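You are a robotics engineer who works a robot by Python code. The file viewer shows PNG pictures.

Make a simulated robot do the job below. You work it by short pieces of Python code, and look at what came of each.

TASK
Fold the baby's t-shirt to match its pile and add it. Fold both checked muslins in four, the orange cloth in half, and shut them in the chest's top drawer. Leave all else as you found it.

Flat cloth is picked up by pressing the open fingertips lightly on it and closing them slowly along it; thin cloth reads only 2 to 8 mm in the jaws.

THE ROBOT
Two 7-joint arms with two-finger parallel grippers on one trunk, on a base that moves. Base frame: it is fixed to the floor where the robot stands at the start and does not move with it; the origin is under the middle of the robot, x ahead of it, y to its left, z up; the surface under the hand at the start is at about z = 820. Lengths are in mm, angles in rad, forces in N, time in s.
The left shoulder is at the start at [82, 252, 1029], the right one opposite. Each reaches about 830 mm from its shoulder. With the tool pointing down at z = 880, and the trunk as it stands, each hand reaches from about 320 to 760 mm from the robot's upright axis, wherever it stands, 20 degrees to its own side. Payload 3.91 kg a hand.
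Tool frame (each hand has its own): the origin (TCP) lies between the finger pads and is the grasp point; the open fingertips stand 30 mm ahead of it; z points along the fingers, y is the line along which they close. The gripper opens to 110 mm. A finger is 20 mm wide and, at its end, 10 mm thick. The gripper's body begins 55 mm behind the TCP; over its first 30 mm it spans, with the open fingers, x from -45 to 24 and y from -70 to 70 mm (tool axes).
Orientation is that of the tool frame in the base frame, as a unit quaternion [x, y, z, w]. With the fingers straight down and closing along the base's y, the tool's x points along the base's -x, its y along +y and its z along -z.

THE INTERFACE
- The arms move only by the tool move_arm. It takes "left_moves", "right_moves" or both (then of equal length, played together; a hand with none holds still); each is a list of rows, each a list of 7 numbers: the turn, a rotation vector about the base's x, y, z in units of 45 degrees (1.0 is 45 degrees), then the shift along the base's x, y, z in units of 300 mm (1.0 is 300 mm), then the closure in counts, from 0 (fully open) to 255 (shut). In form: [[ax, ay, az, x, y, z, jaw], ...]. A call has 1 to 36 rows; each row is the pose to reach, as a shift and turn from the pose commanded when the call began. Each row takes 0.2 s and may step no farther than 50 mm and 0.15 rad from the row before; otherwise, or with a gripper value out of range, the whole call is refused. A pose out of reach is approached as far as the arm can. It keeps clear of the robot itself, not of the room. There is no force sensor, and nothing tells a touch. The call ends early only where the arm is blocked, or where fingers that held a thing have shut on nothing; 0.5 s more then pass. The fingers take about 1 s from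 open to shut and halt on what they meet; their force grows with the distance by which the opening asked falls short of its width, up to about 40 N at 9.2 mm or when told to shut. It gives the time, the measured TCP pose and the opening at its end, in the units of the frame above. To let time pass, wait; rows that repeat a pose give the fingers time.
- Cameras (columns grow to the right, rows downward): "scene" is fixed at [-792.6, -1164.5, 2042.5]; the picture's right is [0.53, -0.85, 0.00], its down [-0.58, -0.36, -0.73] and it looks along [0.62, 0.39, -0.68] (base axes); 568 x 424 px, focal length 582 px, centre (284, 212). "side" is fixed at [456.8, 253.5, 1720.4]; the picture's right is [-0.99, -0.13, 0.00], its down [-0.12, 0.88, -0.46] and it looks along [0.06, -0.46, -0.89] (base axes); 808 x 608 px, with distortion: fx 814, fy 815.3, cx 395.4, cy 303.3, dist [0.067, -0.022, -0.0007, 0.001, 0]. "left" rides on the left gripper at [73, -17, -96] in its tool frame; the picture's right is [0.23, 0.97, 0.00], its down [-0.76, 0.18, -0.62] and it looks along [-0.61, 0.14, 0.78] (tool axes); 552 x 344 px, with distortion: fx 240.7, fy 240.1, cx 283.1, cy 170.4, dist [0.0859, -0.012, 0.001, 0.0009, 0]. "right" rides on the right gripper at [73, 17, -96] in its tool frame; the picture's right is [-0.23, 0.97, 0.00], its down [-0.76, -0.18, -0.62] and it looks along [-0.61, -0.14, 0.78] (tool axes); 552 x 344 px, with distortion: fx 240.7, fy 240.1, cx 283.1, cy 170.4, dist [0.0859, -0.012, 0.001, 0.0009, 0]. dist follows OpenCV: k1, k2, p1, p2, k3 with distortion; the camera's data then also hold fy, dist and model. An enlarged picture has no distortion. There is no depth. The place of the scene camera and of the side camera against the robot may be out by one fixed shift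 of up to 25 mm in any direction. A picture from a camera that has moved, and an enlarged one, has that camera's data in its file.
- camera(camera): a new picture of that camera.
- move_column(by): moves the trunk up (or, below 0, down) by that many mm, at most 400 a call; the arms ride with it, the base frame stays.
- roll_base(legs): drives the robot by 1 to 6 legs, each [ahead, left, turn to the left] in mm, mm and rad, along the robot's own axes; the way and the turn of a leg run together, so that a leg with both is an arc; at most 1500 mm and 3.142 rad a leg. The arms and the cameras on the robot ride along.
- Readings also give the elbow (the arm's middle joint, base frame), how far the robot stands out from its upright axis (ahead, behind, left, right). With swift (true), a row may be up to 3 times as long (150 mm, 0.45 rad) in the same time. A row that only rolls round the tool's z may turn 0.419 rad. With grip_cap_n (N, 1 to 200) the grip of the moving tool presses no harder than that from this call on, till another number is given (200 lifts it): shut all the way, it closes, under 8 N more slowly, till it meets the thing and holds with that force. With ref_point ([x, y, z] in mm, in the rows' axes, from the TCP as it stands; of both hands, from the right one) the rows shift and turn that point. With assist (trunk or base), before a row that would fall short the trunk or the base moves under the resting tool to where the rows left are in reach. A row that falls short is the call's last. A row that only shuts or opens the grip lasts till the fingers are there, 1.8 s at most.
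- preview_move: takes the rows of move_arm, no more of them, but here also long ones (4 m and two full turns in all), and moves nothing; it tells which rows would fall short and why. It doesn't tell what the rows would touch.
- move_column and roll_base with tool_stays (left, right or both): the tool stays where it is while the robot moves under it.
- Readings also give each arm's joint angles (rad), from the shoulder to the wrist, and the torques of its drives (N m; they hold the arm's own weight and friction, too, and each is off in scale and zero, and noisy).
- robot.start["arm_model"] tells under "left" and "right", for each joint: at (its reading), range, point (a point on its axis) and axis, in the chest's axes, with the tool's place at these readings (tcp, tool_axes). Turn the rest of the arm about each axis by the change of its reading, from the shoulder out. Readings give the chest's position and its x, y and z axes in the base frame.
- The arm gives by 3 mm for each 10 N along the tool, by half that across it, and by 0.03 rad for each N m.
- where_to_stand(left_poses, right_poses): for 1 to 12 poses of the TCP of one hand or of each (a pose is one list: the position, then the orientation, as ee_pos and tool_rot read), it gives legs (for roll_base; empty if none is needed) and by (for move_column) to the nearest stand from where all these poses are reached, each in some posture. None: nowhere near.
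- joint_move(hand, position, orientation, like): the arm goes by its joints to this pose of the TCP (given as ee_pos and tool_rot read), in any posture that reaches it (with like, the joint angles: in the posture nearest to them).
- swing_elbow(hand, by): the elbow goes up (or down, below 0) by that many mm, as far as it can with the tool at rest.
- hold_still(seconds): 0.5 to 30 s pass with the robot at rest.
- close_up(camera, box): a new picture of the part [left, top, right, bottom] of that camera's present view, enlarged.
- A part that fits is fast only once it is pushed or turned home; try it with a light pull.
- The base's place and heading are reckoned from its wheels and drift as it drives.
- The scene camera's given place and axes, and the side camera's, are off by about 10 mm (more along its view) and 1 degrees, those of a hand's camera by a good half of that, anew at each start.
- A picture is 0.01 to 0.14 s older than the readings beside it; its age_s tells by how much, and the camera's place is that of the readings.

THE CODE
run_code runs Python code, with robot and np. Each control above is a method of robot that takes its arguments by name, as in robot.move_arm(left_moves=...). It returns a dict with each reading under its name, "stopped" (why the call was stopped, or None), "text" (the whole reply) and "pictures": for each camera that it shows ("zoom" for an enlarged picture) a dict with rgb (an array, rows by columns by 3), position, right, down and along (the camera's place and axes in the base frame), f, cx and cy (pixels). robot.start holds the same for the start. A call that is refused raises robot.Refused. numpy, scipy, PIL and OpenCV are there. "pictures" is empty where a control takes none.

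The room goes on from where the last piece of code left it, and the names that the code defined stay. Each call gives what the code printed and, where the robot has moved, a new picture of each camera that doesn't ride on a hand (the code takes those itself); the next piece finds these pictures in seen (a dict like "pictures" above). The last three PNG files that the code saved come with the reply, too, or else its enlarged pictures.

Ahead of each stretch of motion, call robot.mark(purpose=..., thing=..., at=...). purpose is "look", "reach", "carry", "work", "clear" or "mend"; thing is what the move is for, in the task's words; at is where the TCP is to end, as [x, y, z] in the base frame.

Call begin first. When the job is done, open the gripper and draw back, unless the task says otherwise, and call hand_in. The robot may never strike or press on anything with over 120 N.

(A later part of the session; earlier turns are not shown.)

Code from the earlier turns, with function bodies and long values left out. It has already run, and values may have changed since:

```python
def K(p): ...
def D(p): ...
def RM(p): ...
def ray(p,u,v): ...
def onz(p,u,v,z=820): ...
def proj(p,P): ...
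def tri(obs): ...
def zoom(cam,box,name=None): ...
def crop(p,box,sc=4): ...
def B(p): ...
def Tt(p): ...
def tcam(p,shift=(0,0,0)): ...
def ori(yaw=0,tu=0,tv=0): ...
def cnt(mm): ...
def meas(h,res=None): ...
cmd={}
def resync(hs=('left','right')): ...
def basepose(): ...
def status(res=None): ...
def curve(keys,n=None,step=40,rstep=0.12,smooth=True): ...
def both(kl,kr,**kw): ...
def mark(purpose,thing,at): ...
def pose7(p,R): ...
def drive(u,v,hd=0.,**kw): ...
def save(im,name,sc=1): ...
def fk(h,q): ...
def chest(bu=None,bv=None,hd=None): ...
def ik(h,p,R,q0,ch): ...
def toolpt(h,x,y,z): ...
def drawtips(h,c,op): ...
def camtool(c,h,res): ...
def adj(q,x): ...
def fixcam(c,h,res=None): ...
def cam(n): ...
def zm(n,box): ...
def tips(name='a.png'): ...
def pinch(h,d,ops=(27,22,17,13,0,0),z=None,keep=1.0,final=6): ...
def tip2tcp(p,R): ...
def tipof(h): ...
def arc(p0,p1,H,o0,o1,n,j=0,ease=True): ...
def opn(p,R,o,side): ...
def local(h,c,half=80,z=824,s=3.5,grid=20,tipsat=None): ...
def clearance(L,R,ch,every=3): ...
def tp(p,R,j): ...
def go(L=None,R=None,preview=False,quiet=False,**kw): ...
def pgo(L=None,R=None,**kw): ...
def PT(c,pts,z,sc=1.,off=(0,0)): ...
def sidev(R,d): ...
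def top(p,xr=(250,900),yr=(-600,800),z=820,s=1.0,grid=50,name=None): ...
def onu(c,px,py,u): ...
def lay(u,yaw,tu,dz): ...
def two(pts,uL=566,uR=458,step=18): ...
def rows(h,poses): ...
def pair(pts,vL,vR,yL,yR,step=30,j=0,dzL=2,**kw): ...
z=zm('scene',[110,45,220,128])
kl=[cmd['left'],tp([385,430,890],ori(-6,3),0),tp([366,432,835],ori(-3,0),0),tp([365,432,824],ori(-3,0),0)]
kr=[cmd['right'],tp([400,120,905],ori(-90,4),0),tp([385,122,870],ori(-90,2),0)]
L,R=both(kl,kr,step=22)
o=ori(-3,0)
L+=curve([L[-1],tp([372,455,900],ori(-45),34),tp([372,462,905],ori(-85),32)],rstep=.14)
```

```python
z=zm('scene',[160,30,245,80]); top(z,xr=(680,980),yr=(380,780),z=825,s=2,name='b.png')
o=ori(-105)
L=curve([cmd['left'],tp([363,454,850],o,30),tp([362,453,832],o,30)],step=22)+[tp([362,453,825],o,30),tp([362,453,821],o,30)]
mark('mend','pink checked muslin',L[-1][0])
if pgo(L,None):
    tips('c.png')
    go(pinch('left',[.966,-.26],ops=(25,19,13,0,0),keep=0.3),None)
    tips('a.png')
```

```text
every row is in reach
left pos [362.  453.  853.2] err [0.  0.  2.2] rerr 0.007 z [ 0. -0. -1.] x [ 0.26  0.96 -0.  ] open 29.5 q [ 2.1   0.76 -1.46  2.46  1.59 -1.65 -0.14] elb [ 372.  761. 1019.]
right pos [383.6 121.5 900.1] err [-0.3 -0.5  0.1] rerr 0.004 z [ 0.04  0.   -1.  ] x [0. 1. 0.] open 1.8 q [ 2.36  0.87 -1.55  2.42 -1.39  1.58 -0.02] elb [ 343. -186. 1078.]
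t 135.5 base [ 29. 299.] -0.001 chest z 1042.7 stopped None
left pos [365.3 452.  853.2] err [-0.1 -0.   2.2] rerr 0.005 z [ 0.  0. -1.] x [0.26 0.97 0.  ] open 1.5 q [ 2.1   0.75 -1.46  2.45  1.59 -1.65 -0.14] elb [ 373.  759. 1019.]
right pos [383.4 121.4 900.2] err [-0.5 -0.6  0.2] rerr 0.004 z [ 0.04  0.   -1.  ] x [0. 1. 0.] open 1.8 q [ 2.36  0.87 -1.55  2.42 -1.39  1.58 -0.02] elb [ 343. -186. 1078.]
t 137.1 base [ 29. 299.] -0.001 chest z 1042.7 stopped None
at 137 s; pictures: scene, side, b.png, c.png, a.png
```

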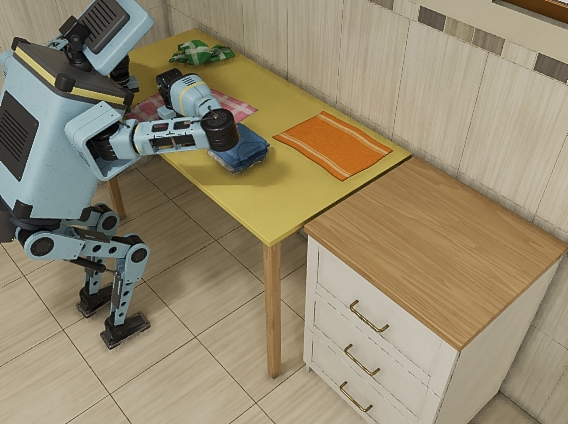

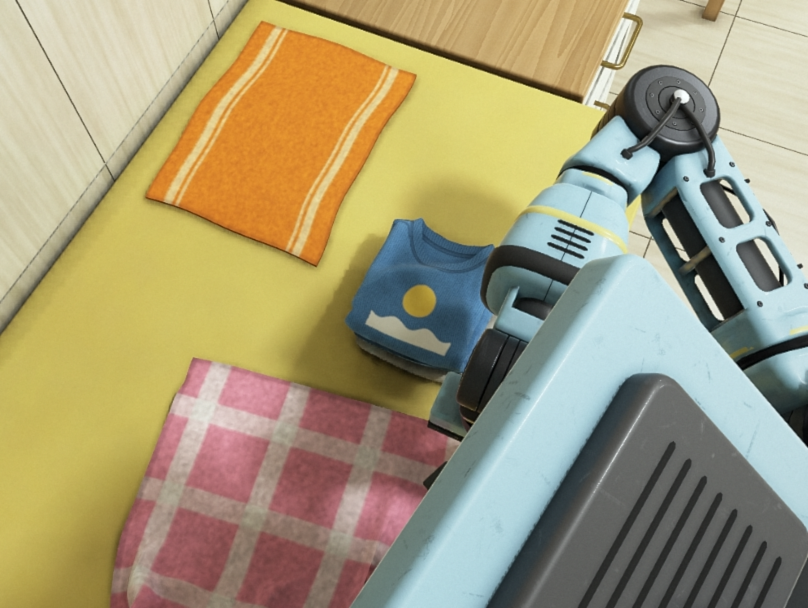

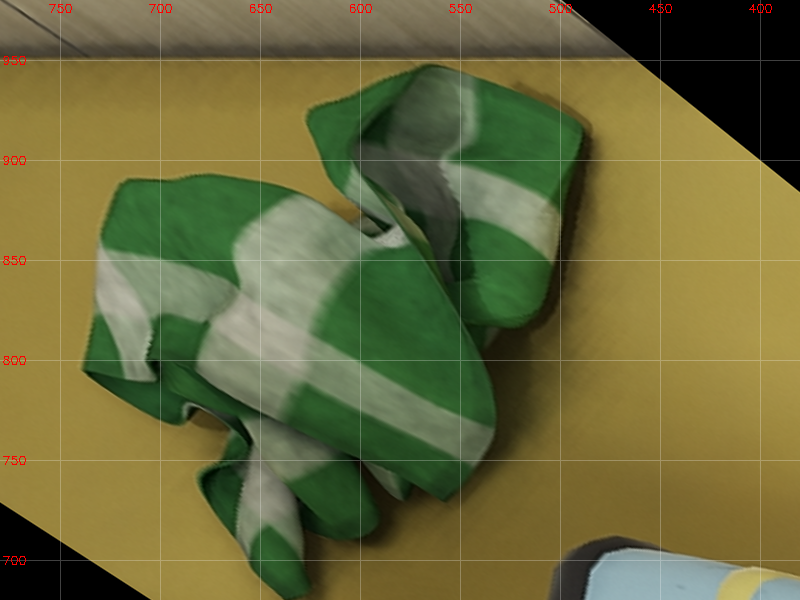

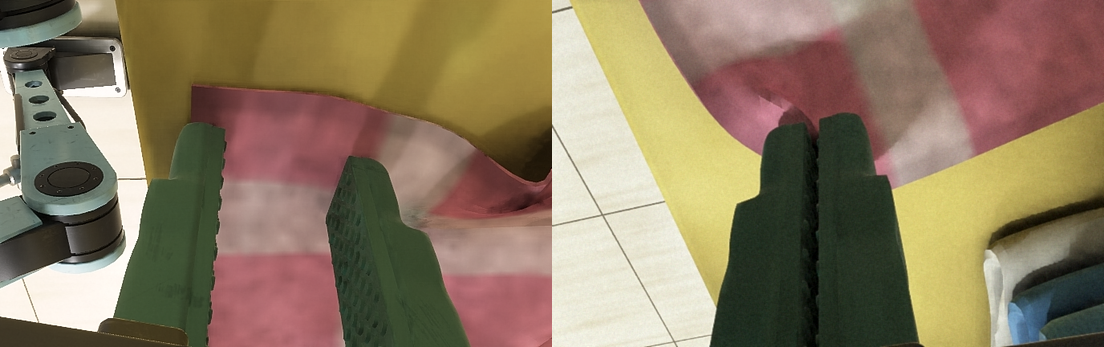

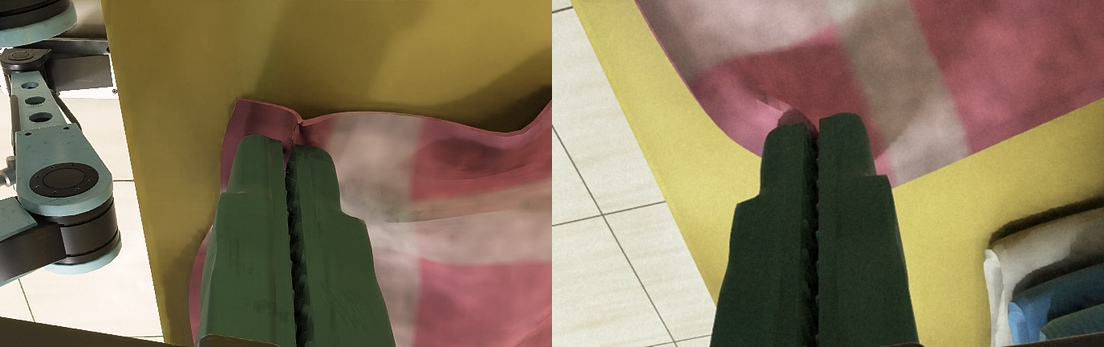

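```python
kl=[cmd['left'],tp([385,450,890],ori(-98,4),0),tp([520,446,1040],ori(-90,22),0),tp([680,444,1190],ori(-90,44),0),tp([785,444,1218],ori(-90,54),0)]
kr=[cmd['right'],tp([392,116,895],ori(-90,5),0),tp([520,106,1038],ori(-90,22),0),tp([680,102,1188],ori(-90,44),0),tp([785,102,1216],ori(-90,54),0)]
L,R=both(kl,kr,step=32)
mark('work','pink checked muslin',R[-1][0])
if pgo(L,R):
    cl=cam('left');cr=cam('right');save(np.concatenate([cl['rgb'],cr['rgb']],1),'b.png',1.4)
    save(zm('scene',[130,0,320,150]),'a.png',1.5)
```

```text
every row is in reach
left pos [ 761.2  444.8 1234.9] err [ 0.5  0.8 -0.7] rerr 0.009 z [ 0.8   0.   -0.59] x [0. 1. 0.] open 1.5 q [ 2.63  0.25 -1.34  0.92  1.15 -1.38 -0.91] elb [ 402.  607. 1186.]
right pos [ 761.5  101.7 1233.8] err [ 0.7 -0.3  0.2] rerr 0.007 z [ 0.81 -0.   -0.59] x [-0.    1.   -0.01] open 2.0 q [ 2.66  0.39 -1.42  1.   -1.91  1.33 -0.96] elb [ 390.  -48. 1187.]
t 141.5 base [ 30. 299.] -0.001 chest z 1042.1 stopped None
at 144 s; pictures: scene, side, b.png, a.png
```

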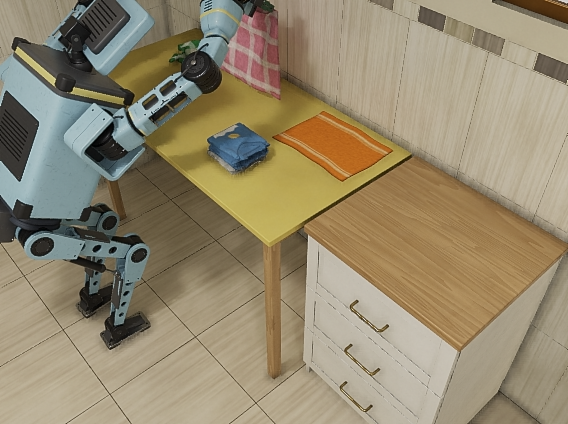

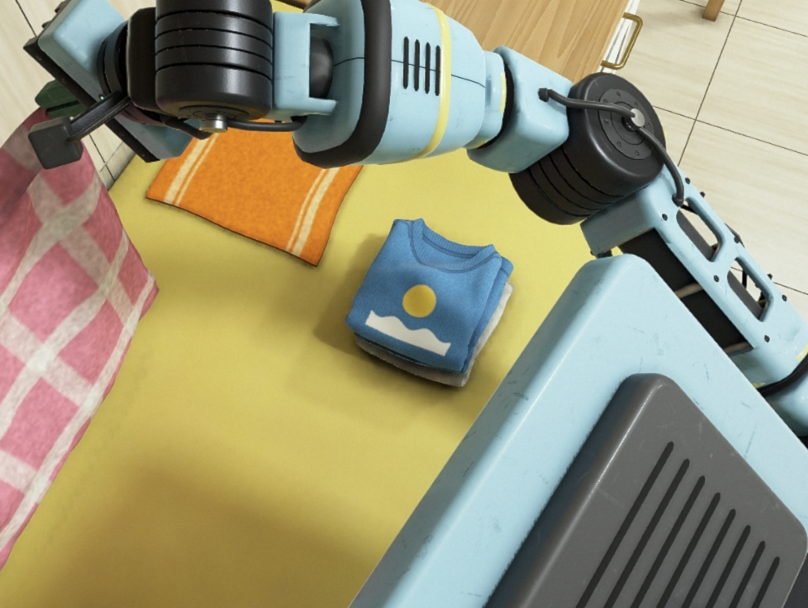

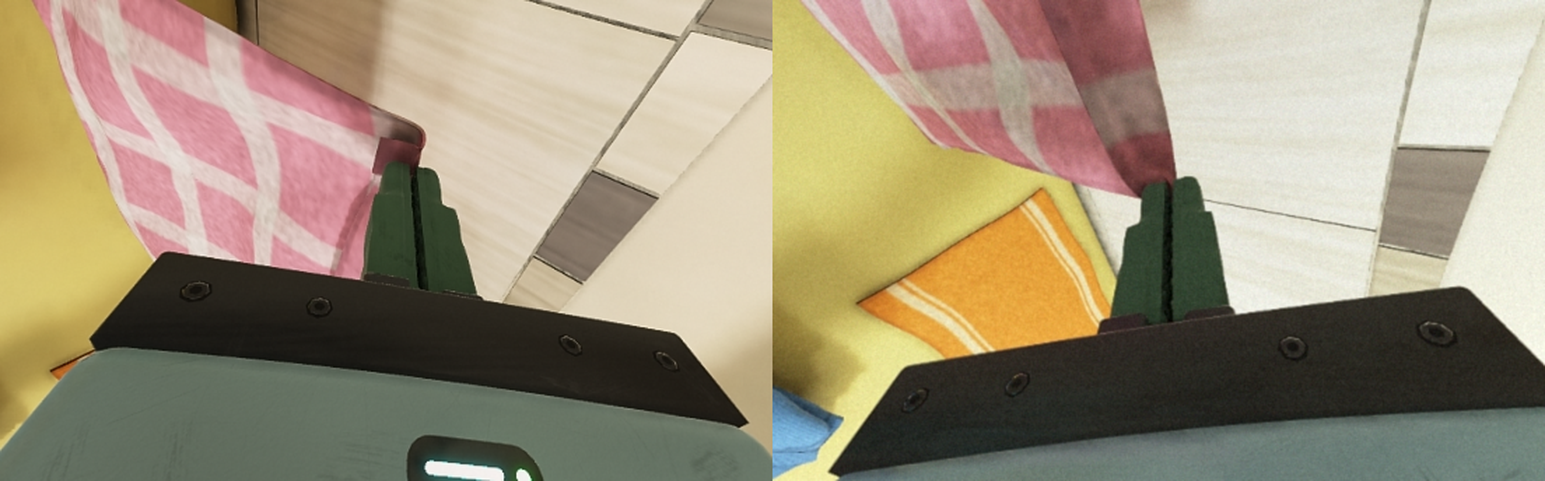

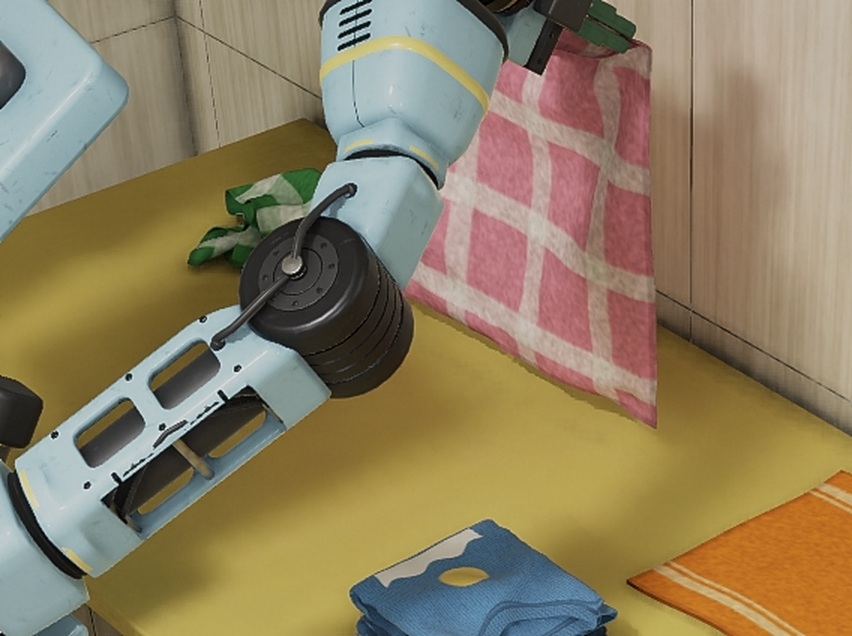

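```python
L,R=pair([(765,1182,50),(690,1140,42),(600,1072,32),(515,995,22),(465,940,14)],444,102,-90,-90,step=25)
mark('work','pink checked muslin',R[-1][0])
if pgo(L,R):
    cl=cam('left');cr=cam('right');cs=cam('side');save(np.concatenate([cl['rgb'],cr['rgb']],1),'b.png',1.4)
    save(np.concatenate([top(c,xr=(400,850),yr=(20,560),z=822,s=1.2) for c in(cl,cs)],1),'a.png')
    save(zm('scene',[130,30,290,150]),'c.png',1.5)
```

```text
every row is in reach
left pos [457.3 444.5 971.1] err [-0.4  0.5 -0. ] rerr 0.003 z [ 0.24 -0.   -0.97] x [-0.  1. -0.] open 1.5 q [ 2.36  0.7  -1.35  2.21  1.65 -1.74 -0.06] elb [ 378.  745. 1090.]
right pos [457.5 102.2 969.1] err [-0.3  0.2 -0. ] rerr 0.004 z [ 0.25 -0.   -0.97] x [0. 1. 0.] open 1.8 q [ 2.47  0.9  -1.48  2.26 -1.46  1.66 -0.2 ] elb [ 330. -191. 1103.]
t 149.2 base [ 29. 299.] -0.001 chest z 1042.6 stopped None
at 150 s; pictures: scene, side, b.png, a.png, c.png
```

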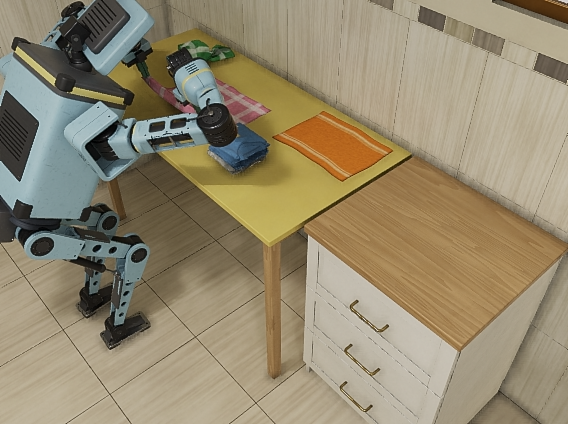

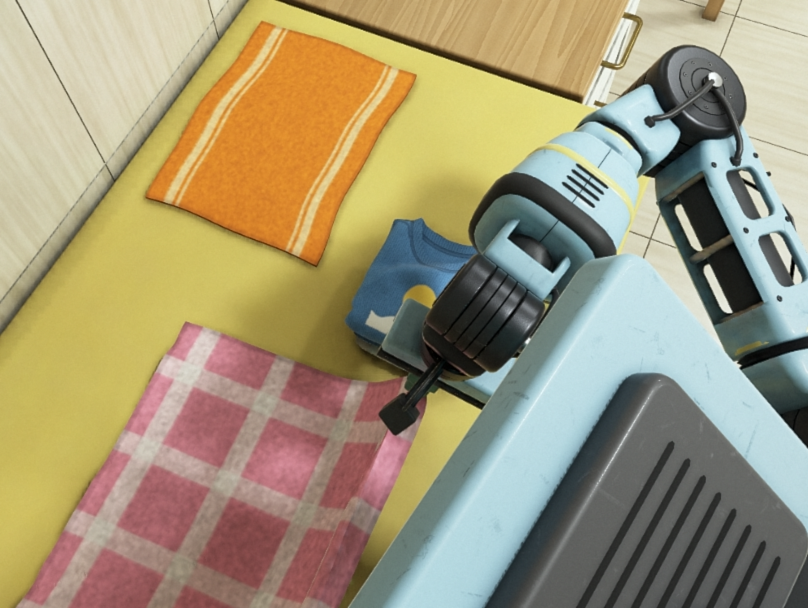

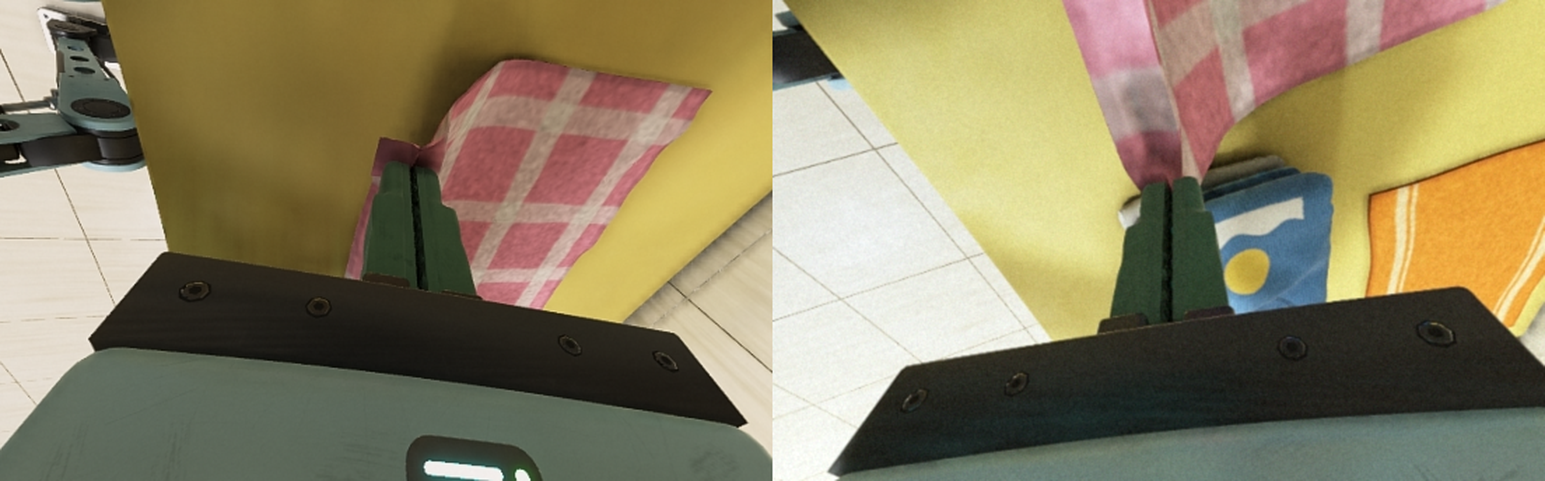

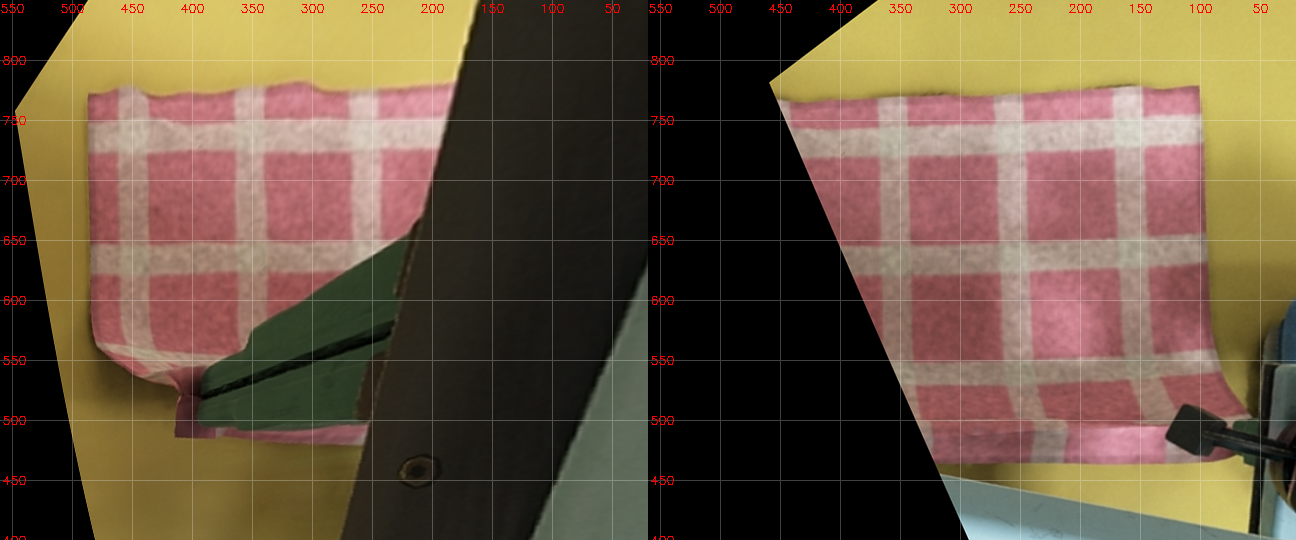

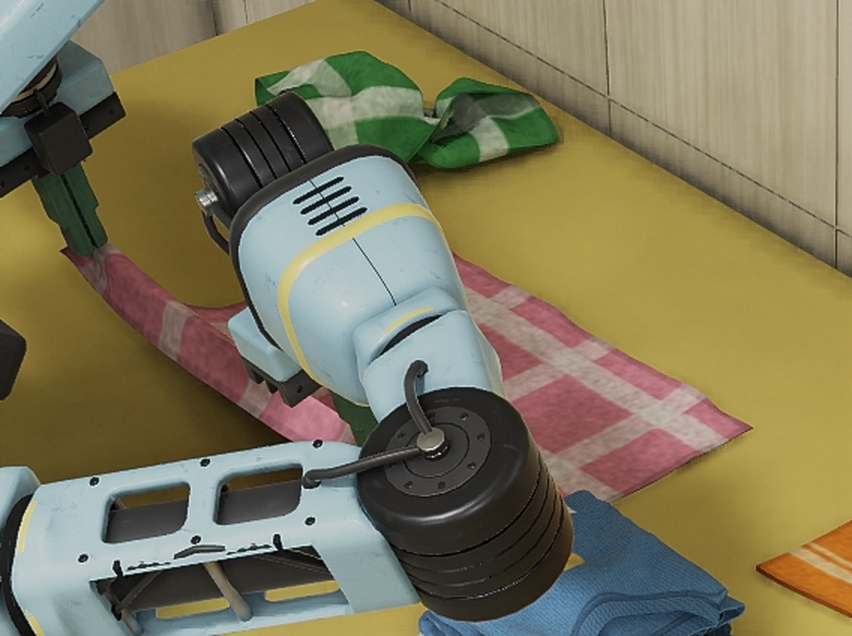

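```python
kl=[cmd['left'],tp([485,456,950],ori(-90,6),0),tp([512,464,950],ori(-90,-4),0)]
kr=[cmd['right'],tp([485,110,948],ori(-90,6),0),tp([516,117,948],ori(-90,-4),0)]
L,R=both(kl,kr,step=25)
mark('work','pink checked muslin',[755,117,868])
if pgo(L,R,quiet=True):
    drive(162,299,0)
    kl=[cmd['left'],tp([700,464,908],ori(-90,-20),0),tp([728,464,868],ori(-90,-30),0),tp([735,464,846],ori(-90,-33),0)]
    kr=[cmd['right'],tp([703,117,905],ori(-90,-20),0),tp([731,117,865],ori(-90,-30),0),tp([738,117,842],ori(-90,-33),0)]
    L,R=both(kl,kr,step=20)
    if pgo(L,R):
        cl=cam('left');cr=cam('right');cs=cam('side');save(np.concatenate([cl['rgb'],cr['rgb']],1),'b.png',1.4)
        save(zm('scene',[150,30,310,150]),'c.png',1.5)
```

```text
every row is in reach
left pos [645.5 465.3 979.6] err [0. 0. 0.] rerr 0.000 z [-0.07 -0.   -1.  ] x [-0.  1. -0.] open 1.5 q [ 2.38  0.64 -1.43  1.79  1.87 -1.82 -0.37] elb [ 518.  730. 1096.]
right pos [649.8 118.3 977.8] err [0. 0. 0.] rerr 0.000 z [-0.07  0.   -1.  ] x [-0.  1.  0.] open 1.8 q [ 2.42  0.7  -1.5   1.79 -1.26  1.78 -0.43] elb [ 507. -140. 1104.]
t 152.7 base [157. 299.] -0.002 chest z 1042.9 stopped None
every row is in reach
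left pos [750.3 464.  871.8] err [-1.   0.   0.6] rerr 0.001 z [-0.55  0.   -0.84] x [0. 1. 0.] open 1.5 q [ 2.22  0.2  -1.75  0.73  2.04 -2.   -0.99] elb [ 574.  591. 1046.]
right pos [753.7 117.1 867.3] err [-0.6  0.1  0.1] rerr 0.003 z [-0.54 -0.   -0.84] x [-0.  1. -0.] open 1.8 q [ 2.24  0.24 -1.82  0.74 -1.07  1.98 -1.04] elb [5.72e+02 1.00e+00 1.05e+03]
t 155.5 base [158. 299.] -0.002 chest z 1043.4 stopped None
at 156 s; pictures: scene, side, b.png, c.png
```

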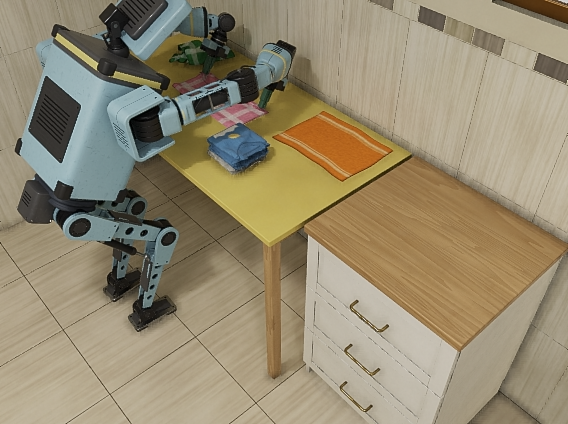

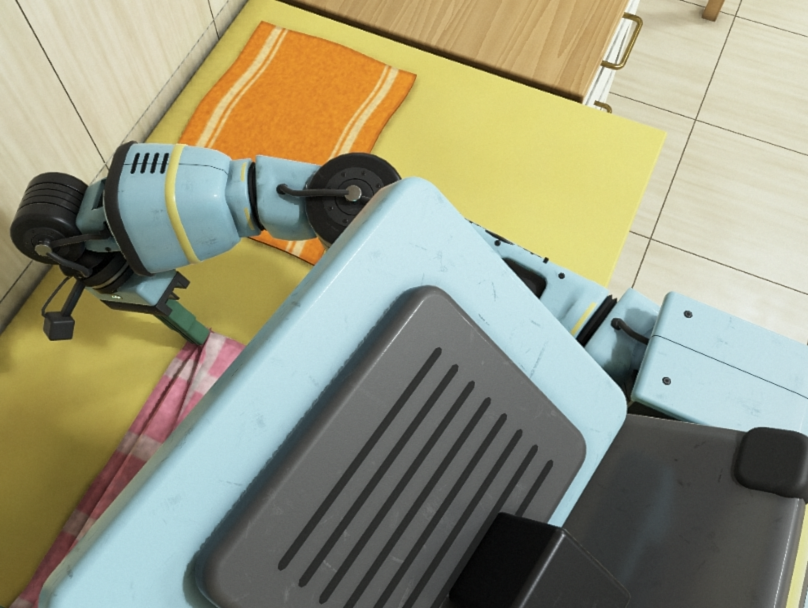

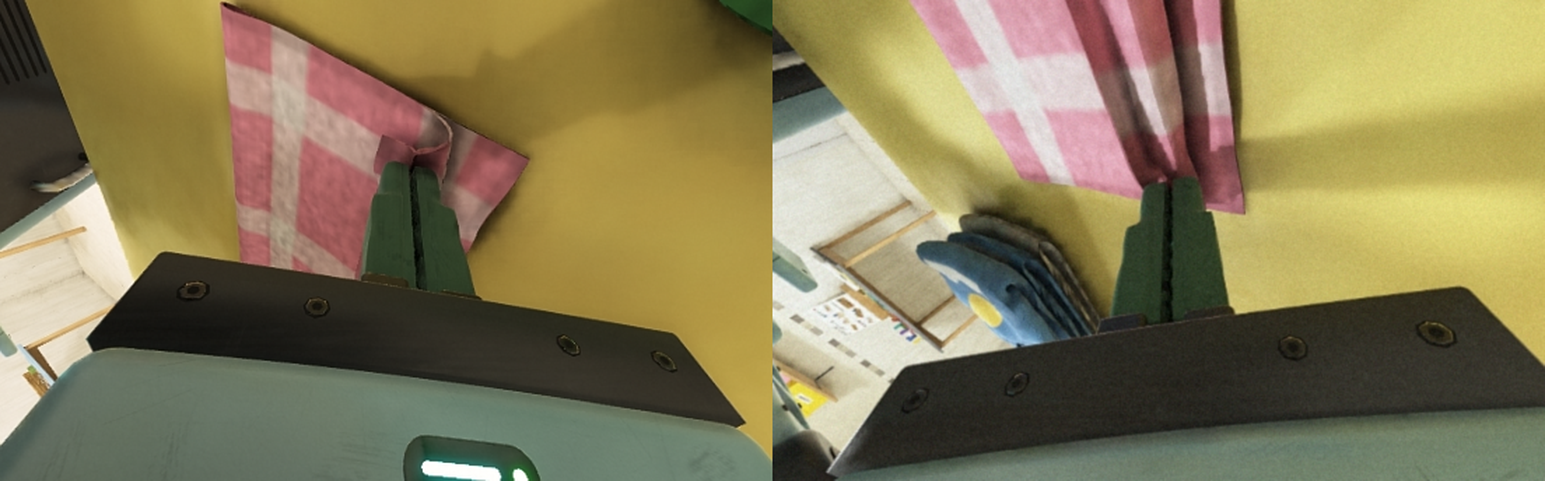

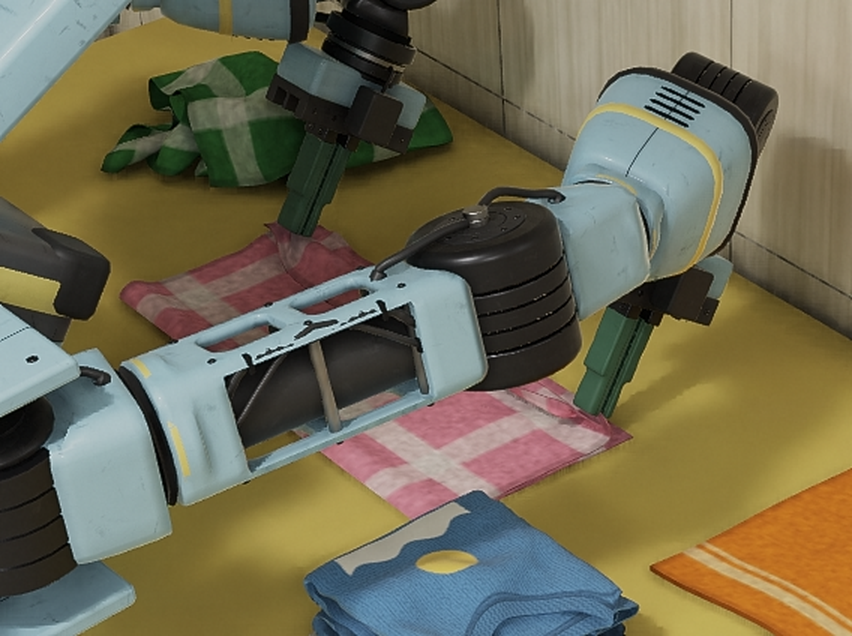

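```python
print('L fold',PT(cl,[(222,5),(238,240)],825,1.4),'far',PT(cl,[(529,158)],822,1.4))
print('R fold',PT(cr,[(1020,178),(912,0)],825,1.4,(773,0)),'far',PT(cr,[(1245,213),(1222,0)],822,1.4,(773,0)))
a,b=zm('left',[220,40,400,200]),zm('right',[170,0,370,170]);save(np.concatenate([a['rgb'],b['rgb']],1),'a.png',1.4)
save(zm('side',[0,320,260,608]),'b.png')
```

```text
L fold [[595.0, 495.0], [590.0, 327.0]] far [[774.0, 488.0]]
R fold [[587.0, 101.0], [587.0, 205.0]] far [[759.0, 99.0], [759.0, 180.0]]
at 156 s; pictures: a.png, b.png
```

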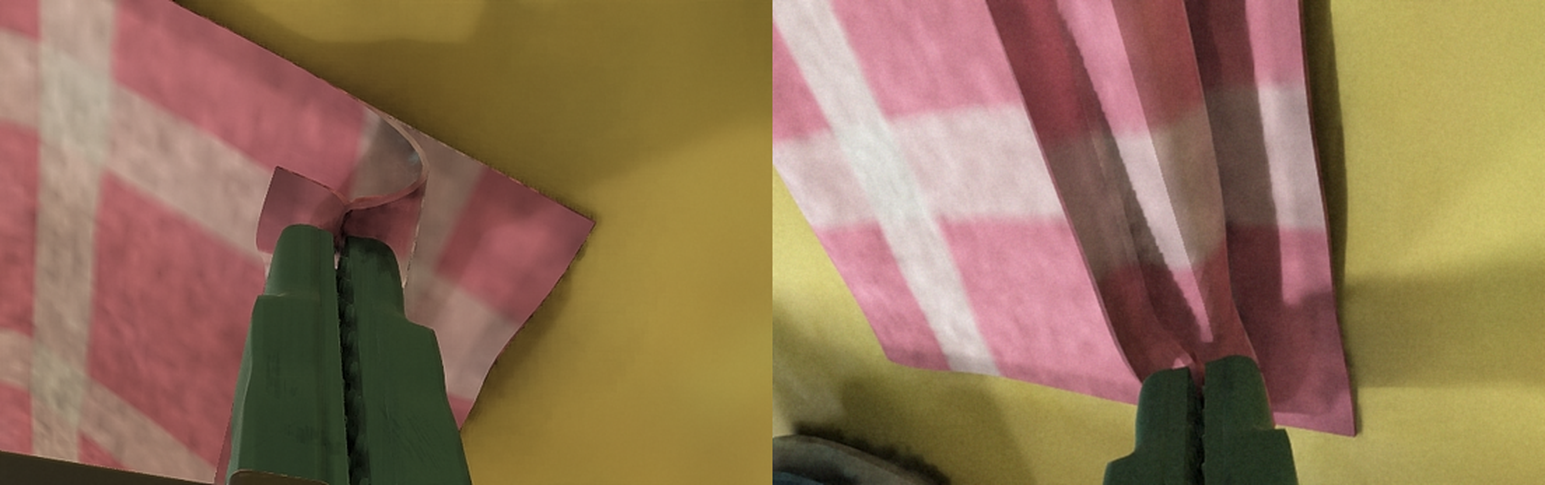

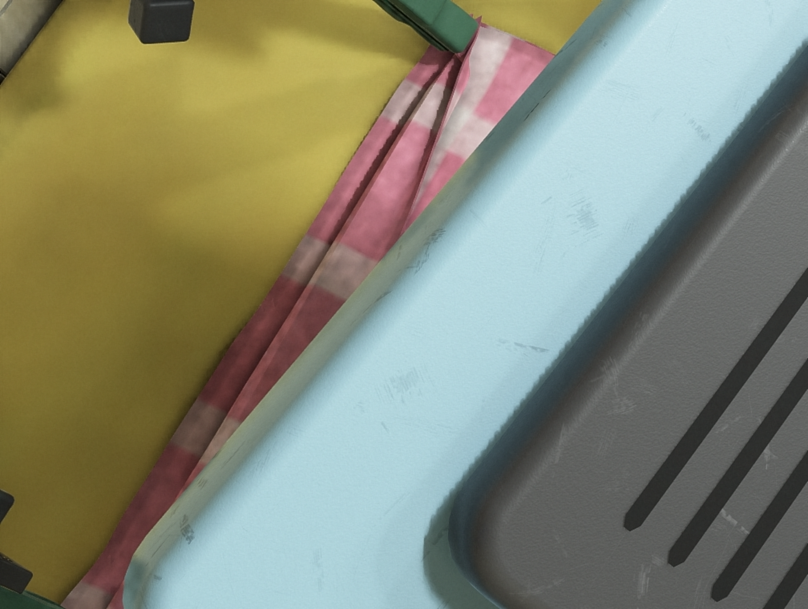

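```python
a=zm('left',[140,0,400,200]);b=zm('right',[80,0,370,170])
save(np.concatenate([top(a,xr=(560,800),yr=(330,520),z=825,s=3,grid=20),top(b,xr=(560,800),yr=(60,250),z=825,s=3,grid=20)],1),'a.png')
cs=cam('side');print(PT(cs,[(168,362),(23,600),(214,333)],823))
```

```text
[[769.0, 157.0], [764.0, 444.0], [738.0, 101.0]]
at 156 s; pictures: a.png
```

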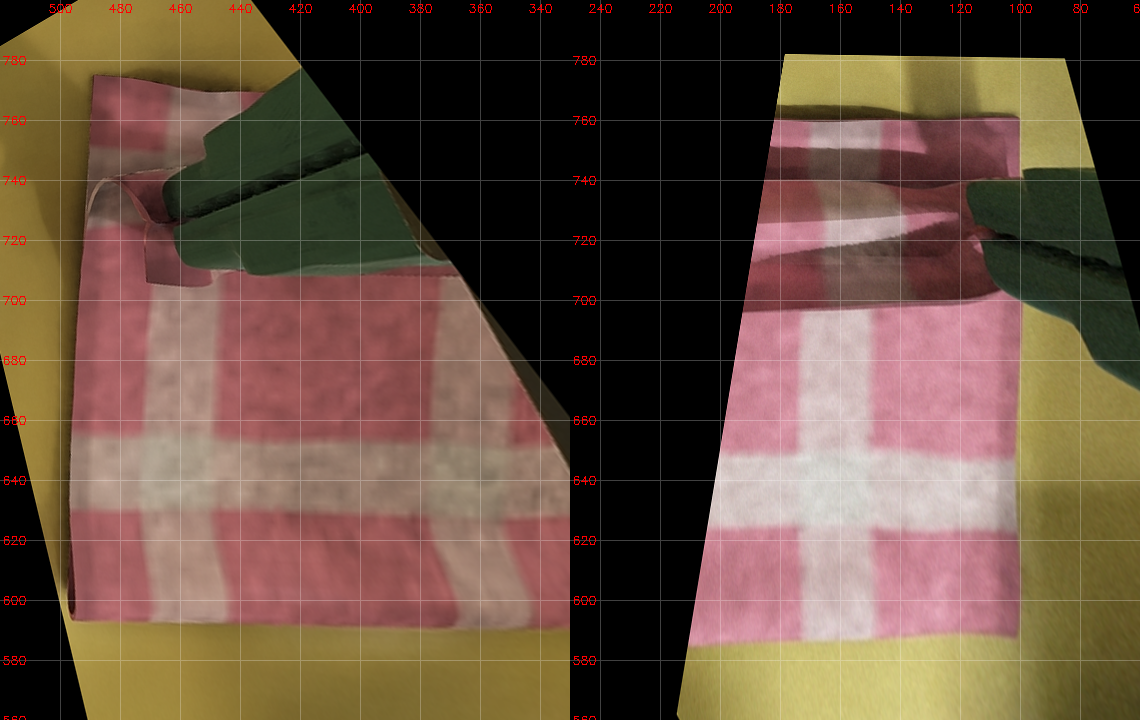

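```python
L,R=pair([(722,900,-20),(712,1010,5),(722,1130,27),(728,1218,36)],464,117,-90,-90,step=35,rstep=.13)
mark('mend','pink checked muslin',[600,117,1240])
if pgo(L,R):
    drive(28,299,0)
    save(zm('scene',[130,0,320,150]),'a.png',1.5)
    L,R=pair([(618,1182,36),(690,1138,36),(770,1065,36),(822,990,36),(835,945,36)],464,117,-90,-90,step=25)
    go(L,R,preview=True)
```

```text
every row is in reach
left pos [ 710.4  464.2 1244.6] err [0.1 0.2 0.3] rerr 0.006 z [ 0.58  0.   -0.81] x [0. 1. 0.] open 1.5 q [ 2.88  0.51 -1.43  1.44  1.62 -1.76 -0.63] elb [ 471.  690. 1233.]
right pos [ 710.6  116.8 1242.5] err [ 0.3 -0.2  0.2] rerr 0.005 z [ 0.59 -0.   -0.81] x [-0.  1. -0.] open 2.0 q [ 2.87  0.57 -1.43  1.48 -1.53  1.76 -0.65] elb [ 466. -105. 1226.]
t 158.3 base [158. 299.] -0.002 chest z 1042.2 stopped None
left pos [ 581.8  464.7 1244.5] err [0. 0. 0.] rerr 0.000 z [ 0.59  0.   -0.81] x [-0.  1.  0.] open 1.5 q [ 2.88  0.51 -1.43  1.44  1.62 -1.76 -0.63] elb [ 341.  691. 1233.]
right pos [ 582.3  118.4 1242.1] err [0. 0. 0.] rerr 0.000 z [ 0.59 -0.   -0.81] x [-0.  1. -0.] open 2.0 q [ 2.87  0.57 -1.43  1.48 -1.53  1.76 -0.65] elb [ 338. -104. 1226.]
t 160.7 base [ 34. 306.] 0.007 chest z 1042.1 stopped None
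every row is in reach
at 162 s; pictures: scene, side, a.png
```

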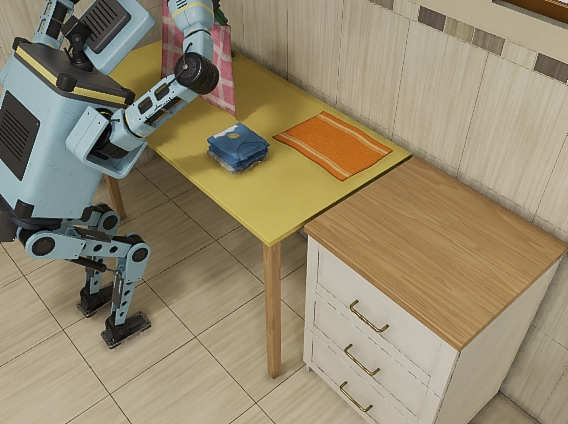

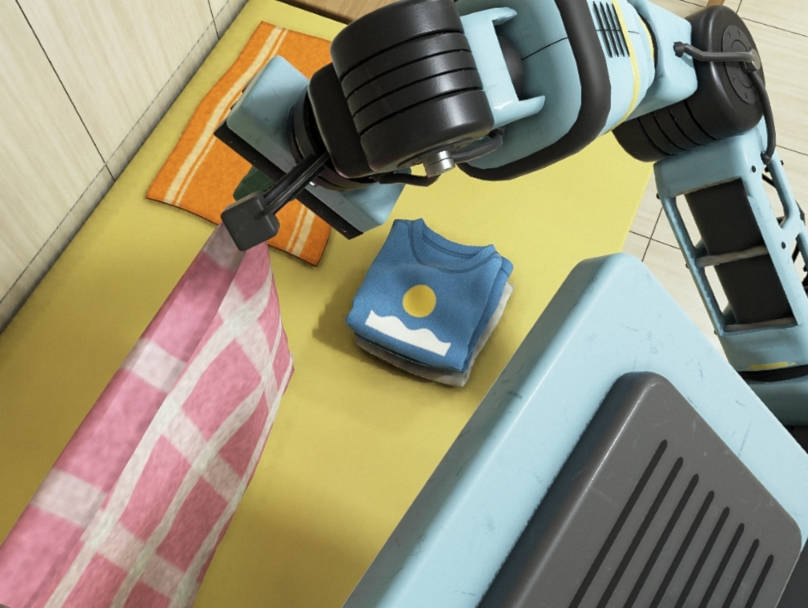

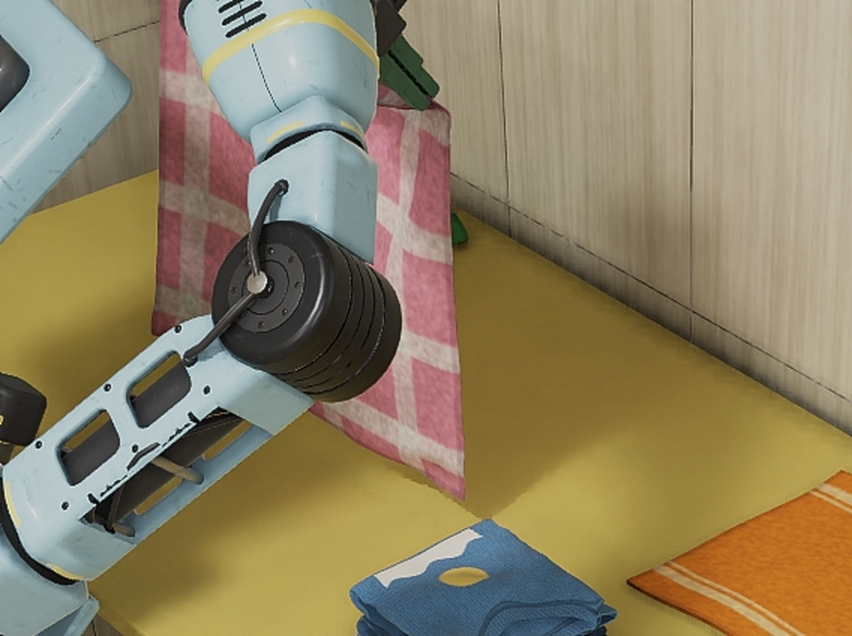

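```python
L,R=pair([(618,1182,36),(690,1138,36),(770,1065,36),(822,990,36),(835,940,36)],458,111,-90,-90,step=25)
mark('work','pink checked muslin',R[-1][0])
if pgo(L,R):
    cl=cam('left');cr=cam('right');cs=cam('side');save(np.concatenate([cl['rgb'],cr['rgb']],1),'b.png',1.4)
    save(np.concatenate([top(c,xr=(500,950),yr=(20,560),z=822,s=1.2) for c in(cl,cs)],1),'a.png')
```

```text
every row is in reach
left pos [817.4 458.9 966.4] err [0.  0.9 0.1] rerr 0.004 z [ 0.59  0.   -0.81] x [-0.  1.  0.] open 1.5 q [ 2.33  0.25 -1.6   0.86  1.3  -1.17 -0.9 ] elb [ 438.  608. 1083.]
right pos [817.2 111.8 964.9] err [-0.2  0.8  0.6] rerr 0.002 z [ 0.59 -0.   -0.81] x [0. 1. 0.] open 2.0 q [ 2.32  0.34 -1.58  0.91 -1.84  1.17 -0.93] elb [ 434.  -31. 1080.]
t 168.1 base [ 34. 306.] 0.007 chest z 1042.2 stopped None
at 169 s; pictures: scene, side, b.png, a.png
```

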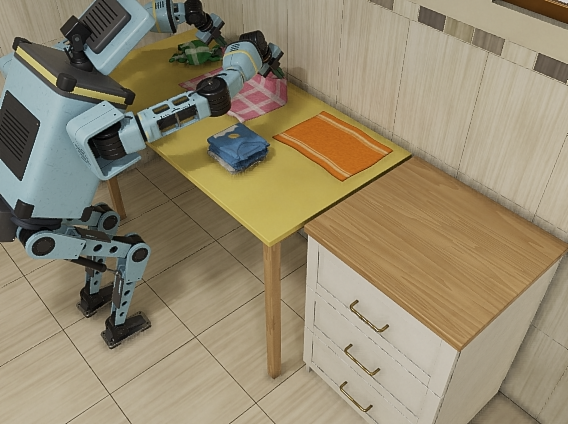

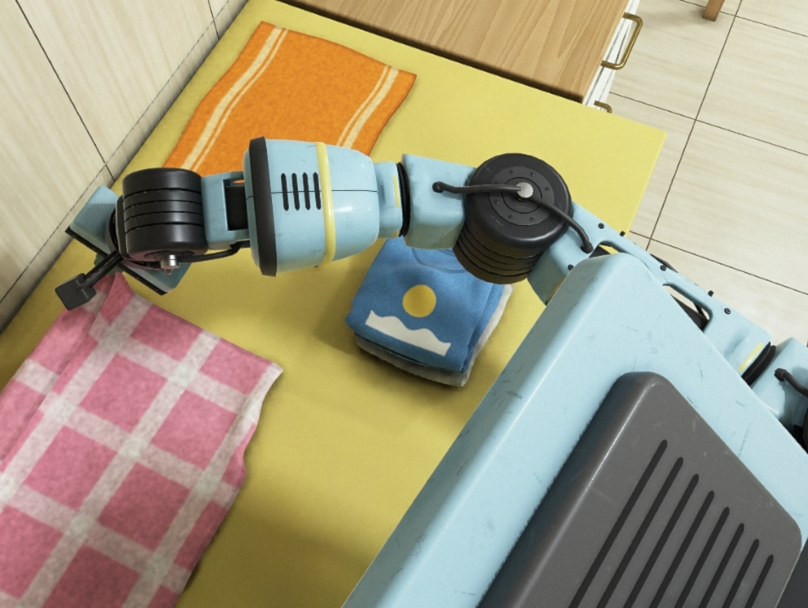

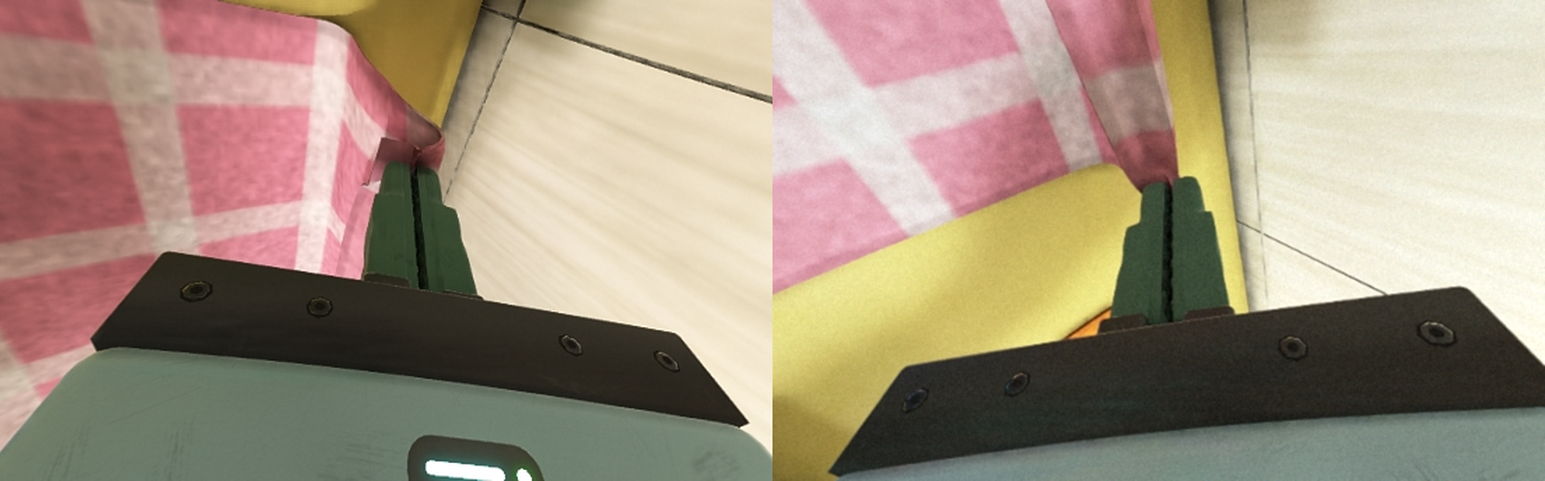

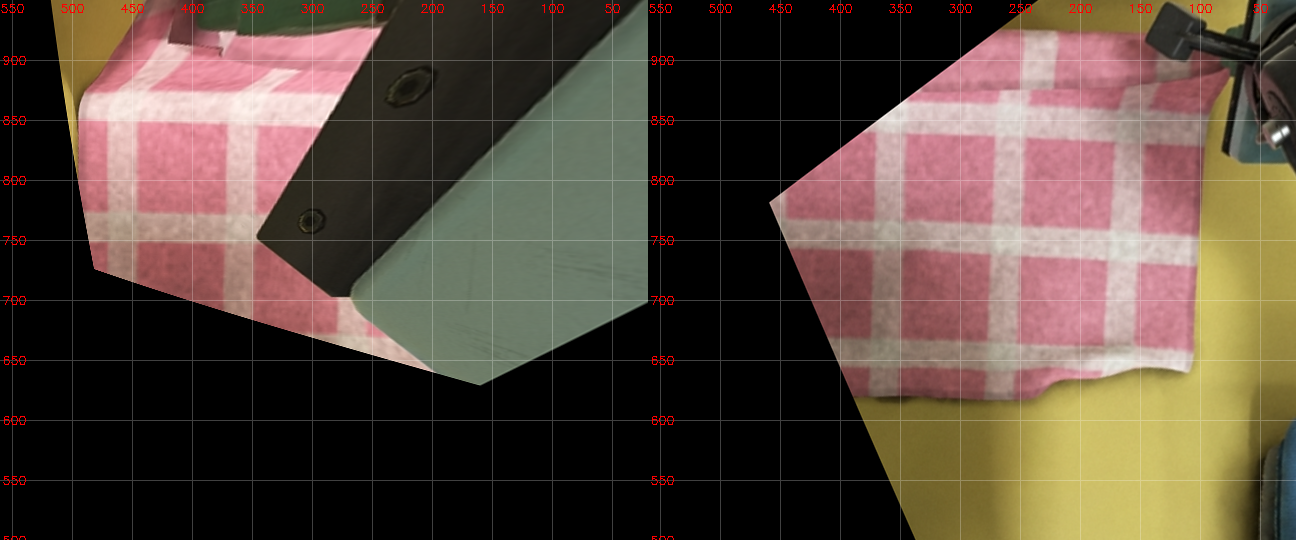

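```python
save(zm('side',[190,340,330,500]),'a.png'); save(zm('scene',[215,85,275,130]),'b.png',1.5)
```

```text
at 169 s; pictures: a.png, b.png
```

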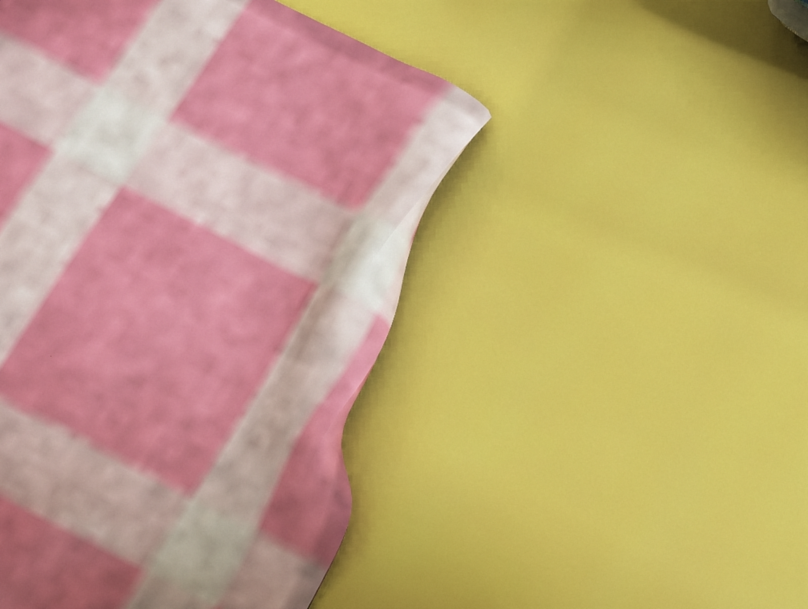

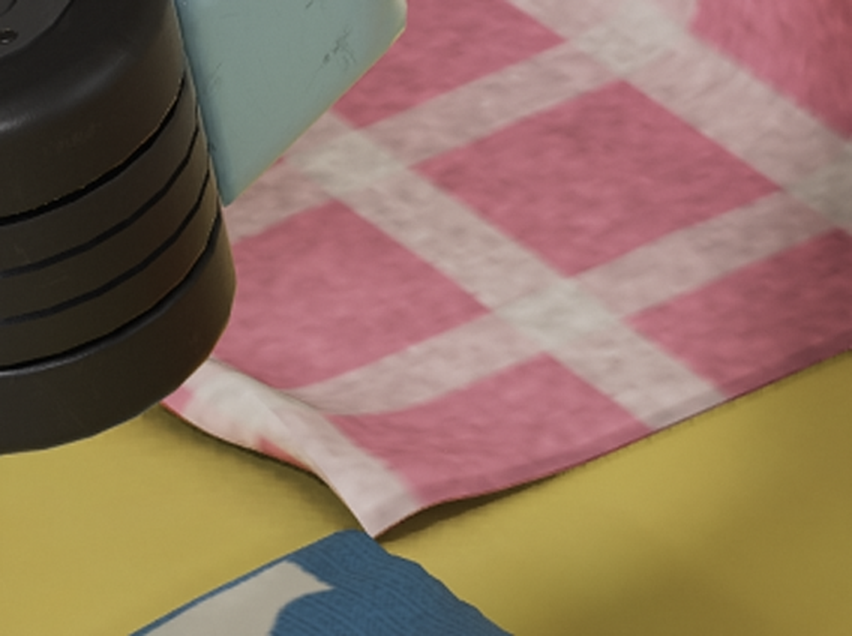

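```python
L,R=pair([(790,1040,36),(700,1160,36),(605,1218,36)],458,111,-90,-90,step=42)
mark('mend','pink checked muslin',[255,111,1150])
if pgo(L,R,quiet=True):
    drive(-300,300,0)
    uL=tipof('left')[0]; vL=tipof('left')[1]; vR=tipof('right')[1]; print(tipof('left'),tipof('right'))
    L,R=pair([(uL,1122,36)],vL,vR,-90,-90,step=42)
    if pgo(L,R,quiet=True):
        save(zm('scene',[60,30,260,230]),'c.png',1.5)
        mark('work','pink checked muslin',[580,111,1146])
        drive(10,300,0)
        save(zm('scene',[130,10,320,160]),'a.png',1.5)
```

```text
every row is in reach
left pos [ 253.7  449.3 1244.6] err [0. 0. 0.] rerr 0.000 z [ 0.59 -0.   -0.81] x [0.01 1.   0.  ] open 1.5 q [ 2.87  0.48 -1.43  1.42  1.61 -1.75 -0.64] elb [  12.  676. 1233.]
right pos [ 251.6  102.2 1242.8] err [0. 0. 0.] rerr 0.000 z [ 0.59 -0.01 -0.81] x [ 0.01  1.   -0.  ] open 2.0 q [ 2.85  0.57 -1.4   1.46 -1.55  1.77 -0.68] elb [   5. -112. 1222.]
t 173.9 base [-307.  303.] -0.002 chest z 1042.5 stopped None
[ 271.3380085   449.25420552 1220.3586002 ] [ 269.21358231  101.99896825 1218.52777904]
every row is in reach
left pos [ 565.6  449.6 1147.8] err [0. 0. 0.] rerr 0.000 z [ 0.59  0.   -0.81] x [-0.01  1.   -0.  ] open 1.5 q [ 2.74  0.6  -1.48  1.72  1.54 -1.64 -0.45] elb [ 333.  711. 1191.]
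right pos [ 568.8  102.8 1145.9] err [0. 0. 0.] rerr 0.000 z [ 0.59  0.01 -0.81] x [-0.01  1.    0.  ] open 2.0 q [ 2.7   0.7  -1.44  1.75 -1.62  1.65 -0.53] elb [ 327. -150. 1174.]
t 179.1 base [  9. 293.] 0.004 chest z 1041.9 stopped None
at 180 s; pictures: scene, side, c.png, a.png
```

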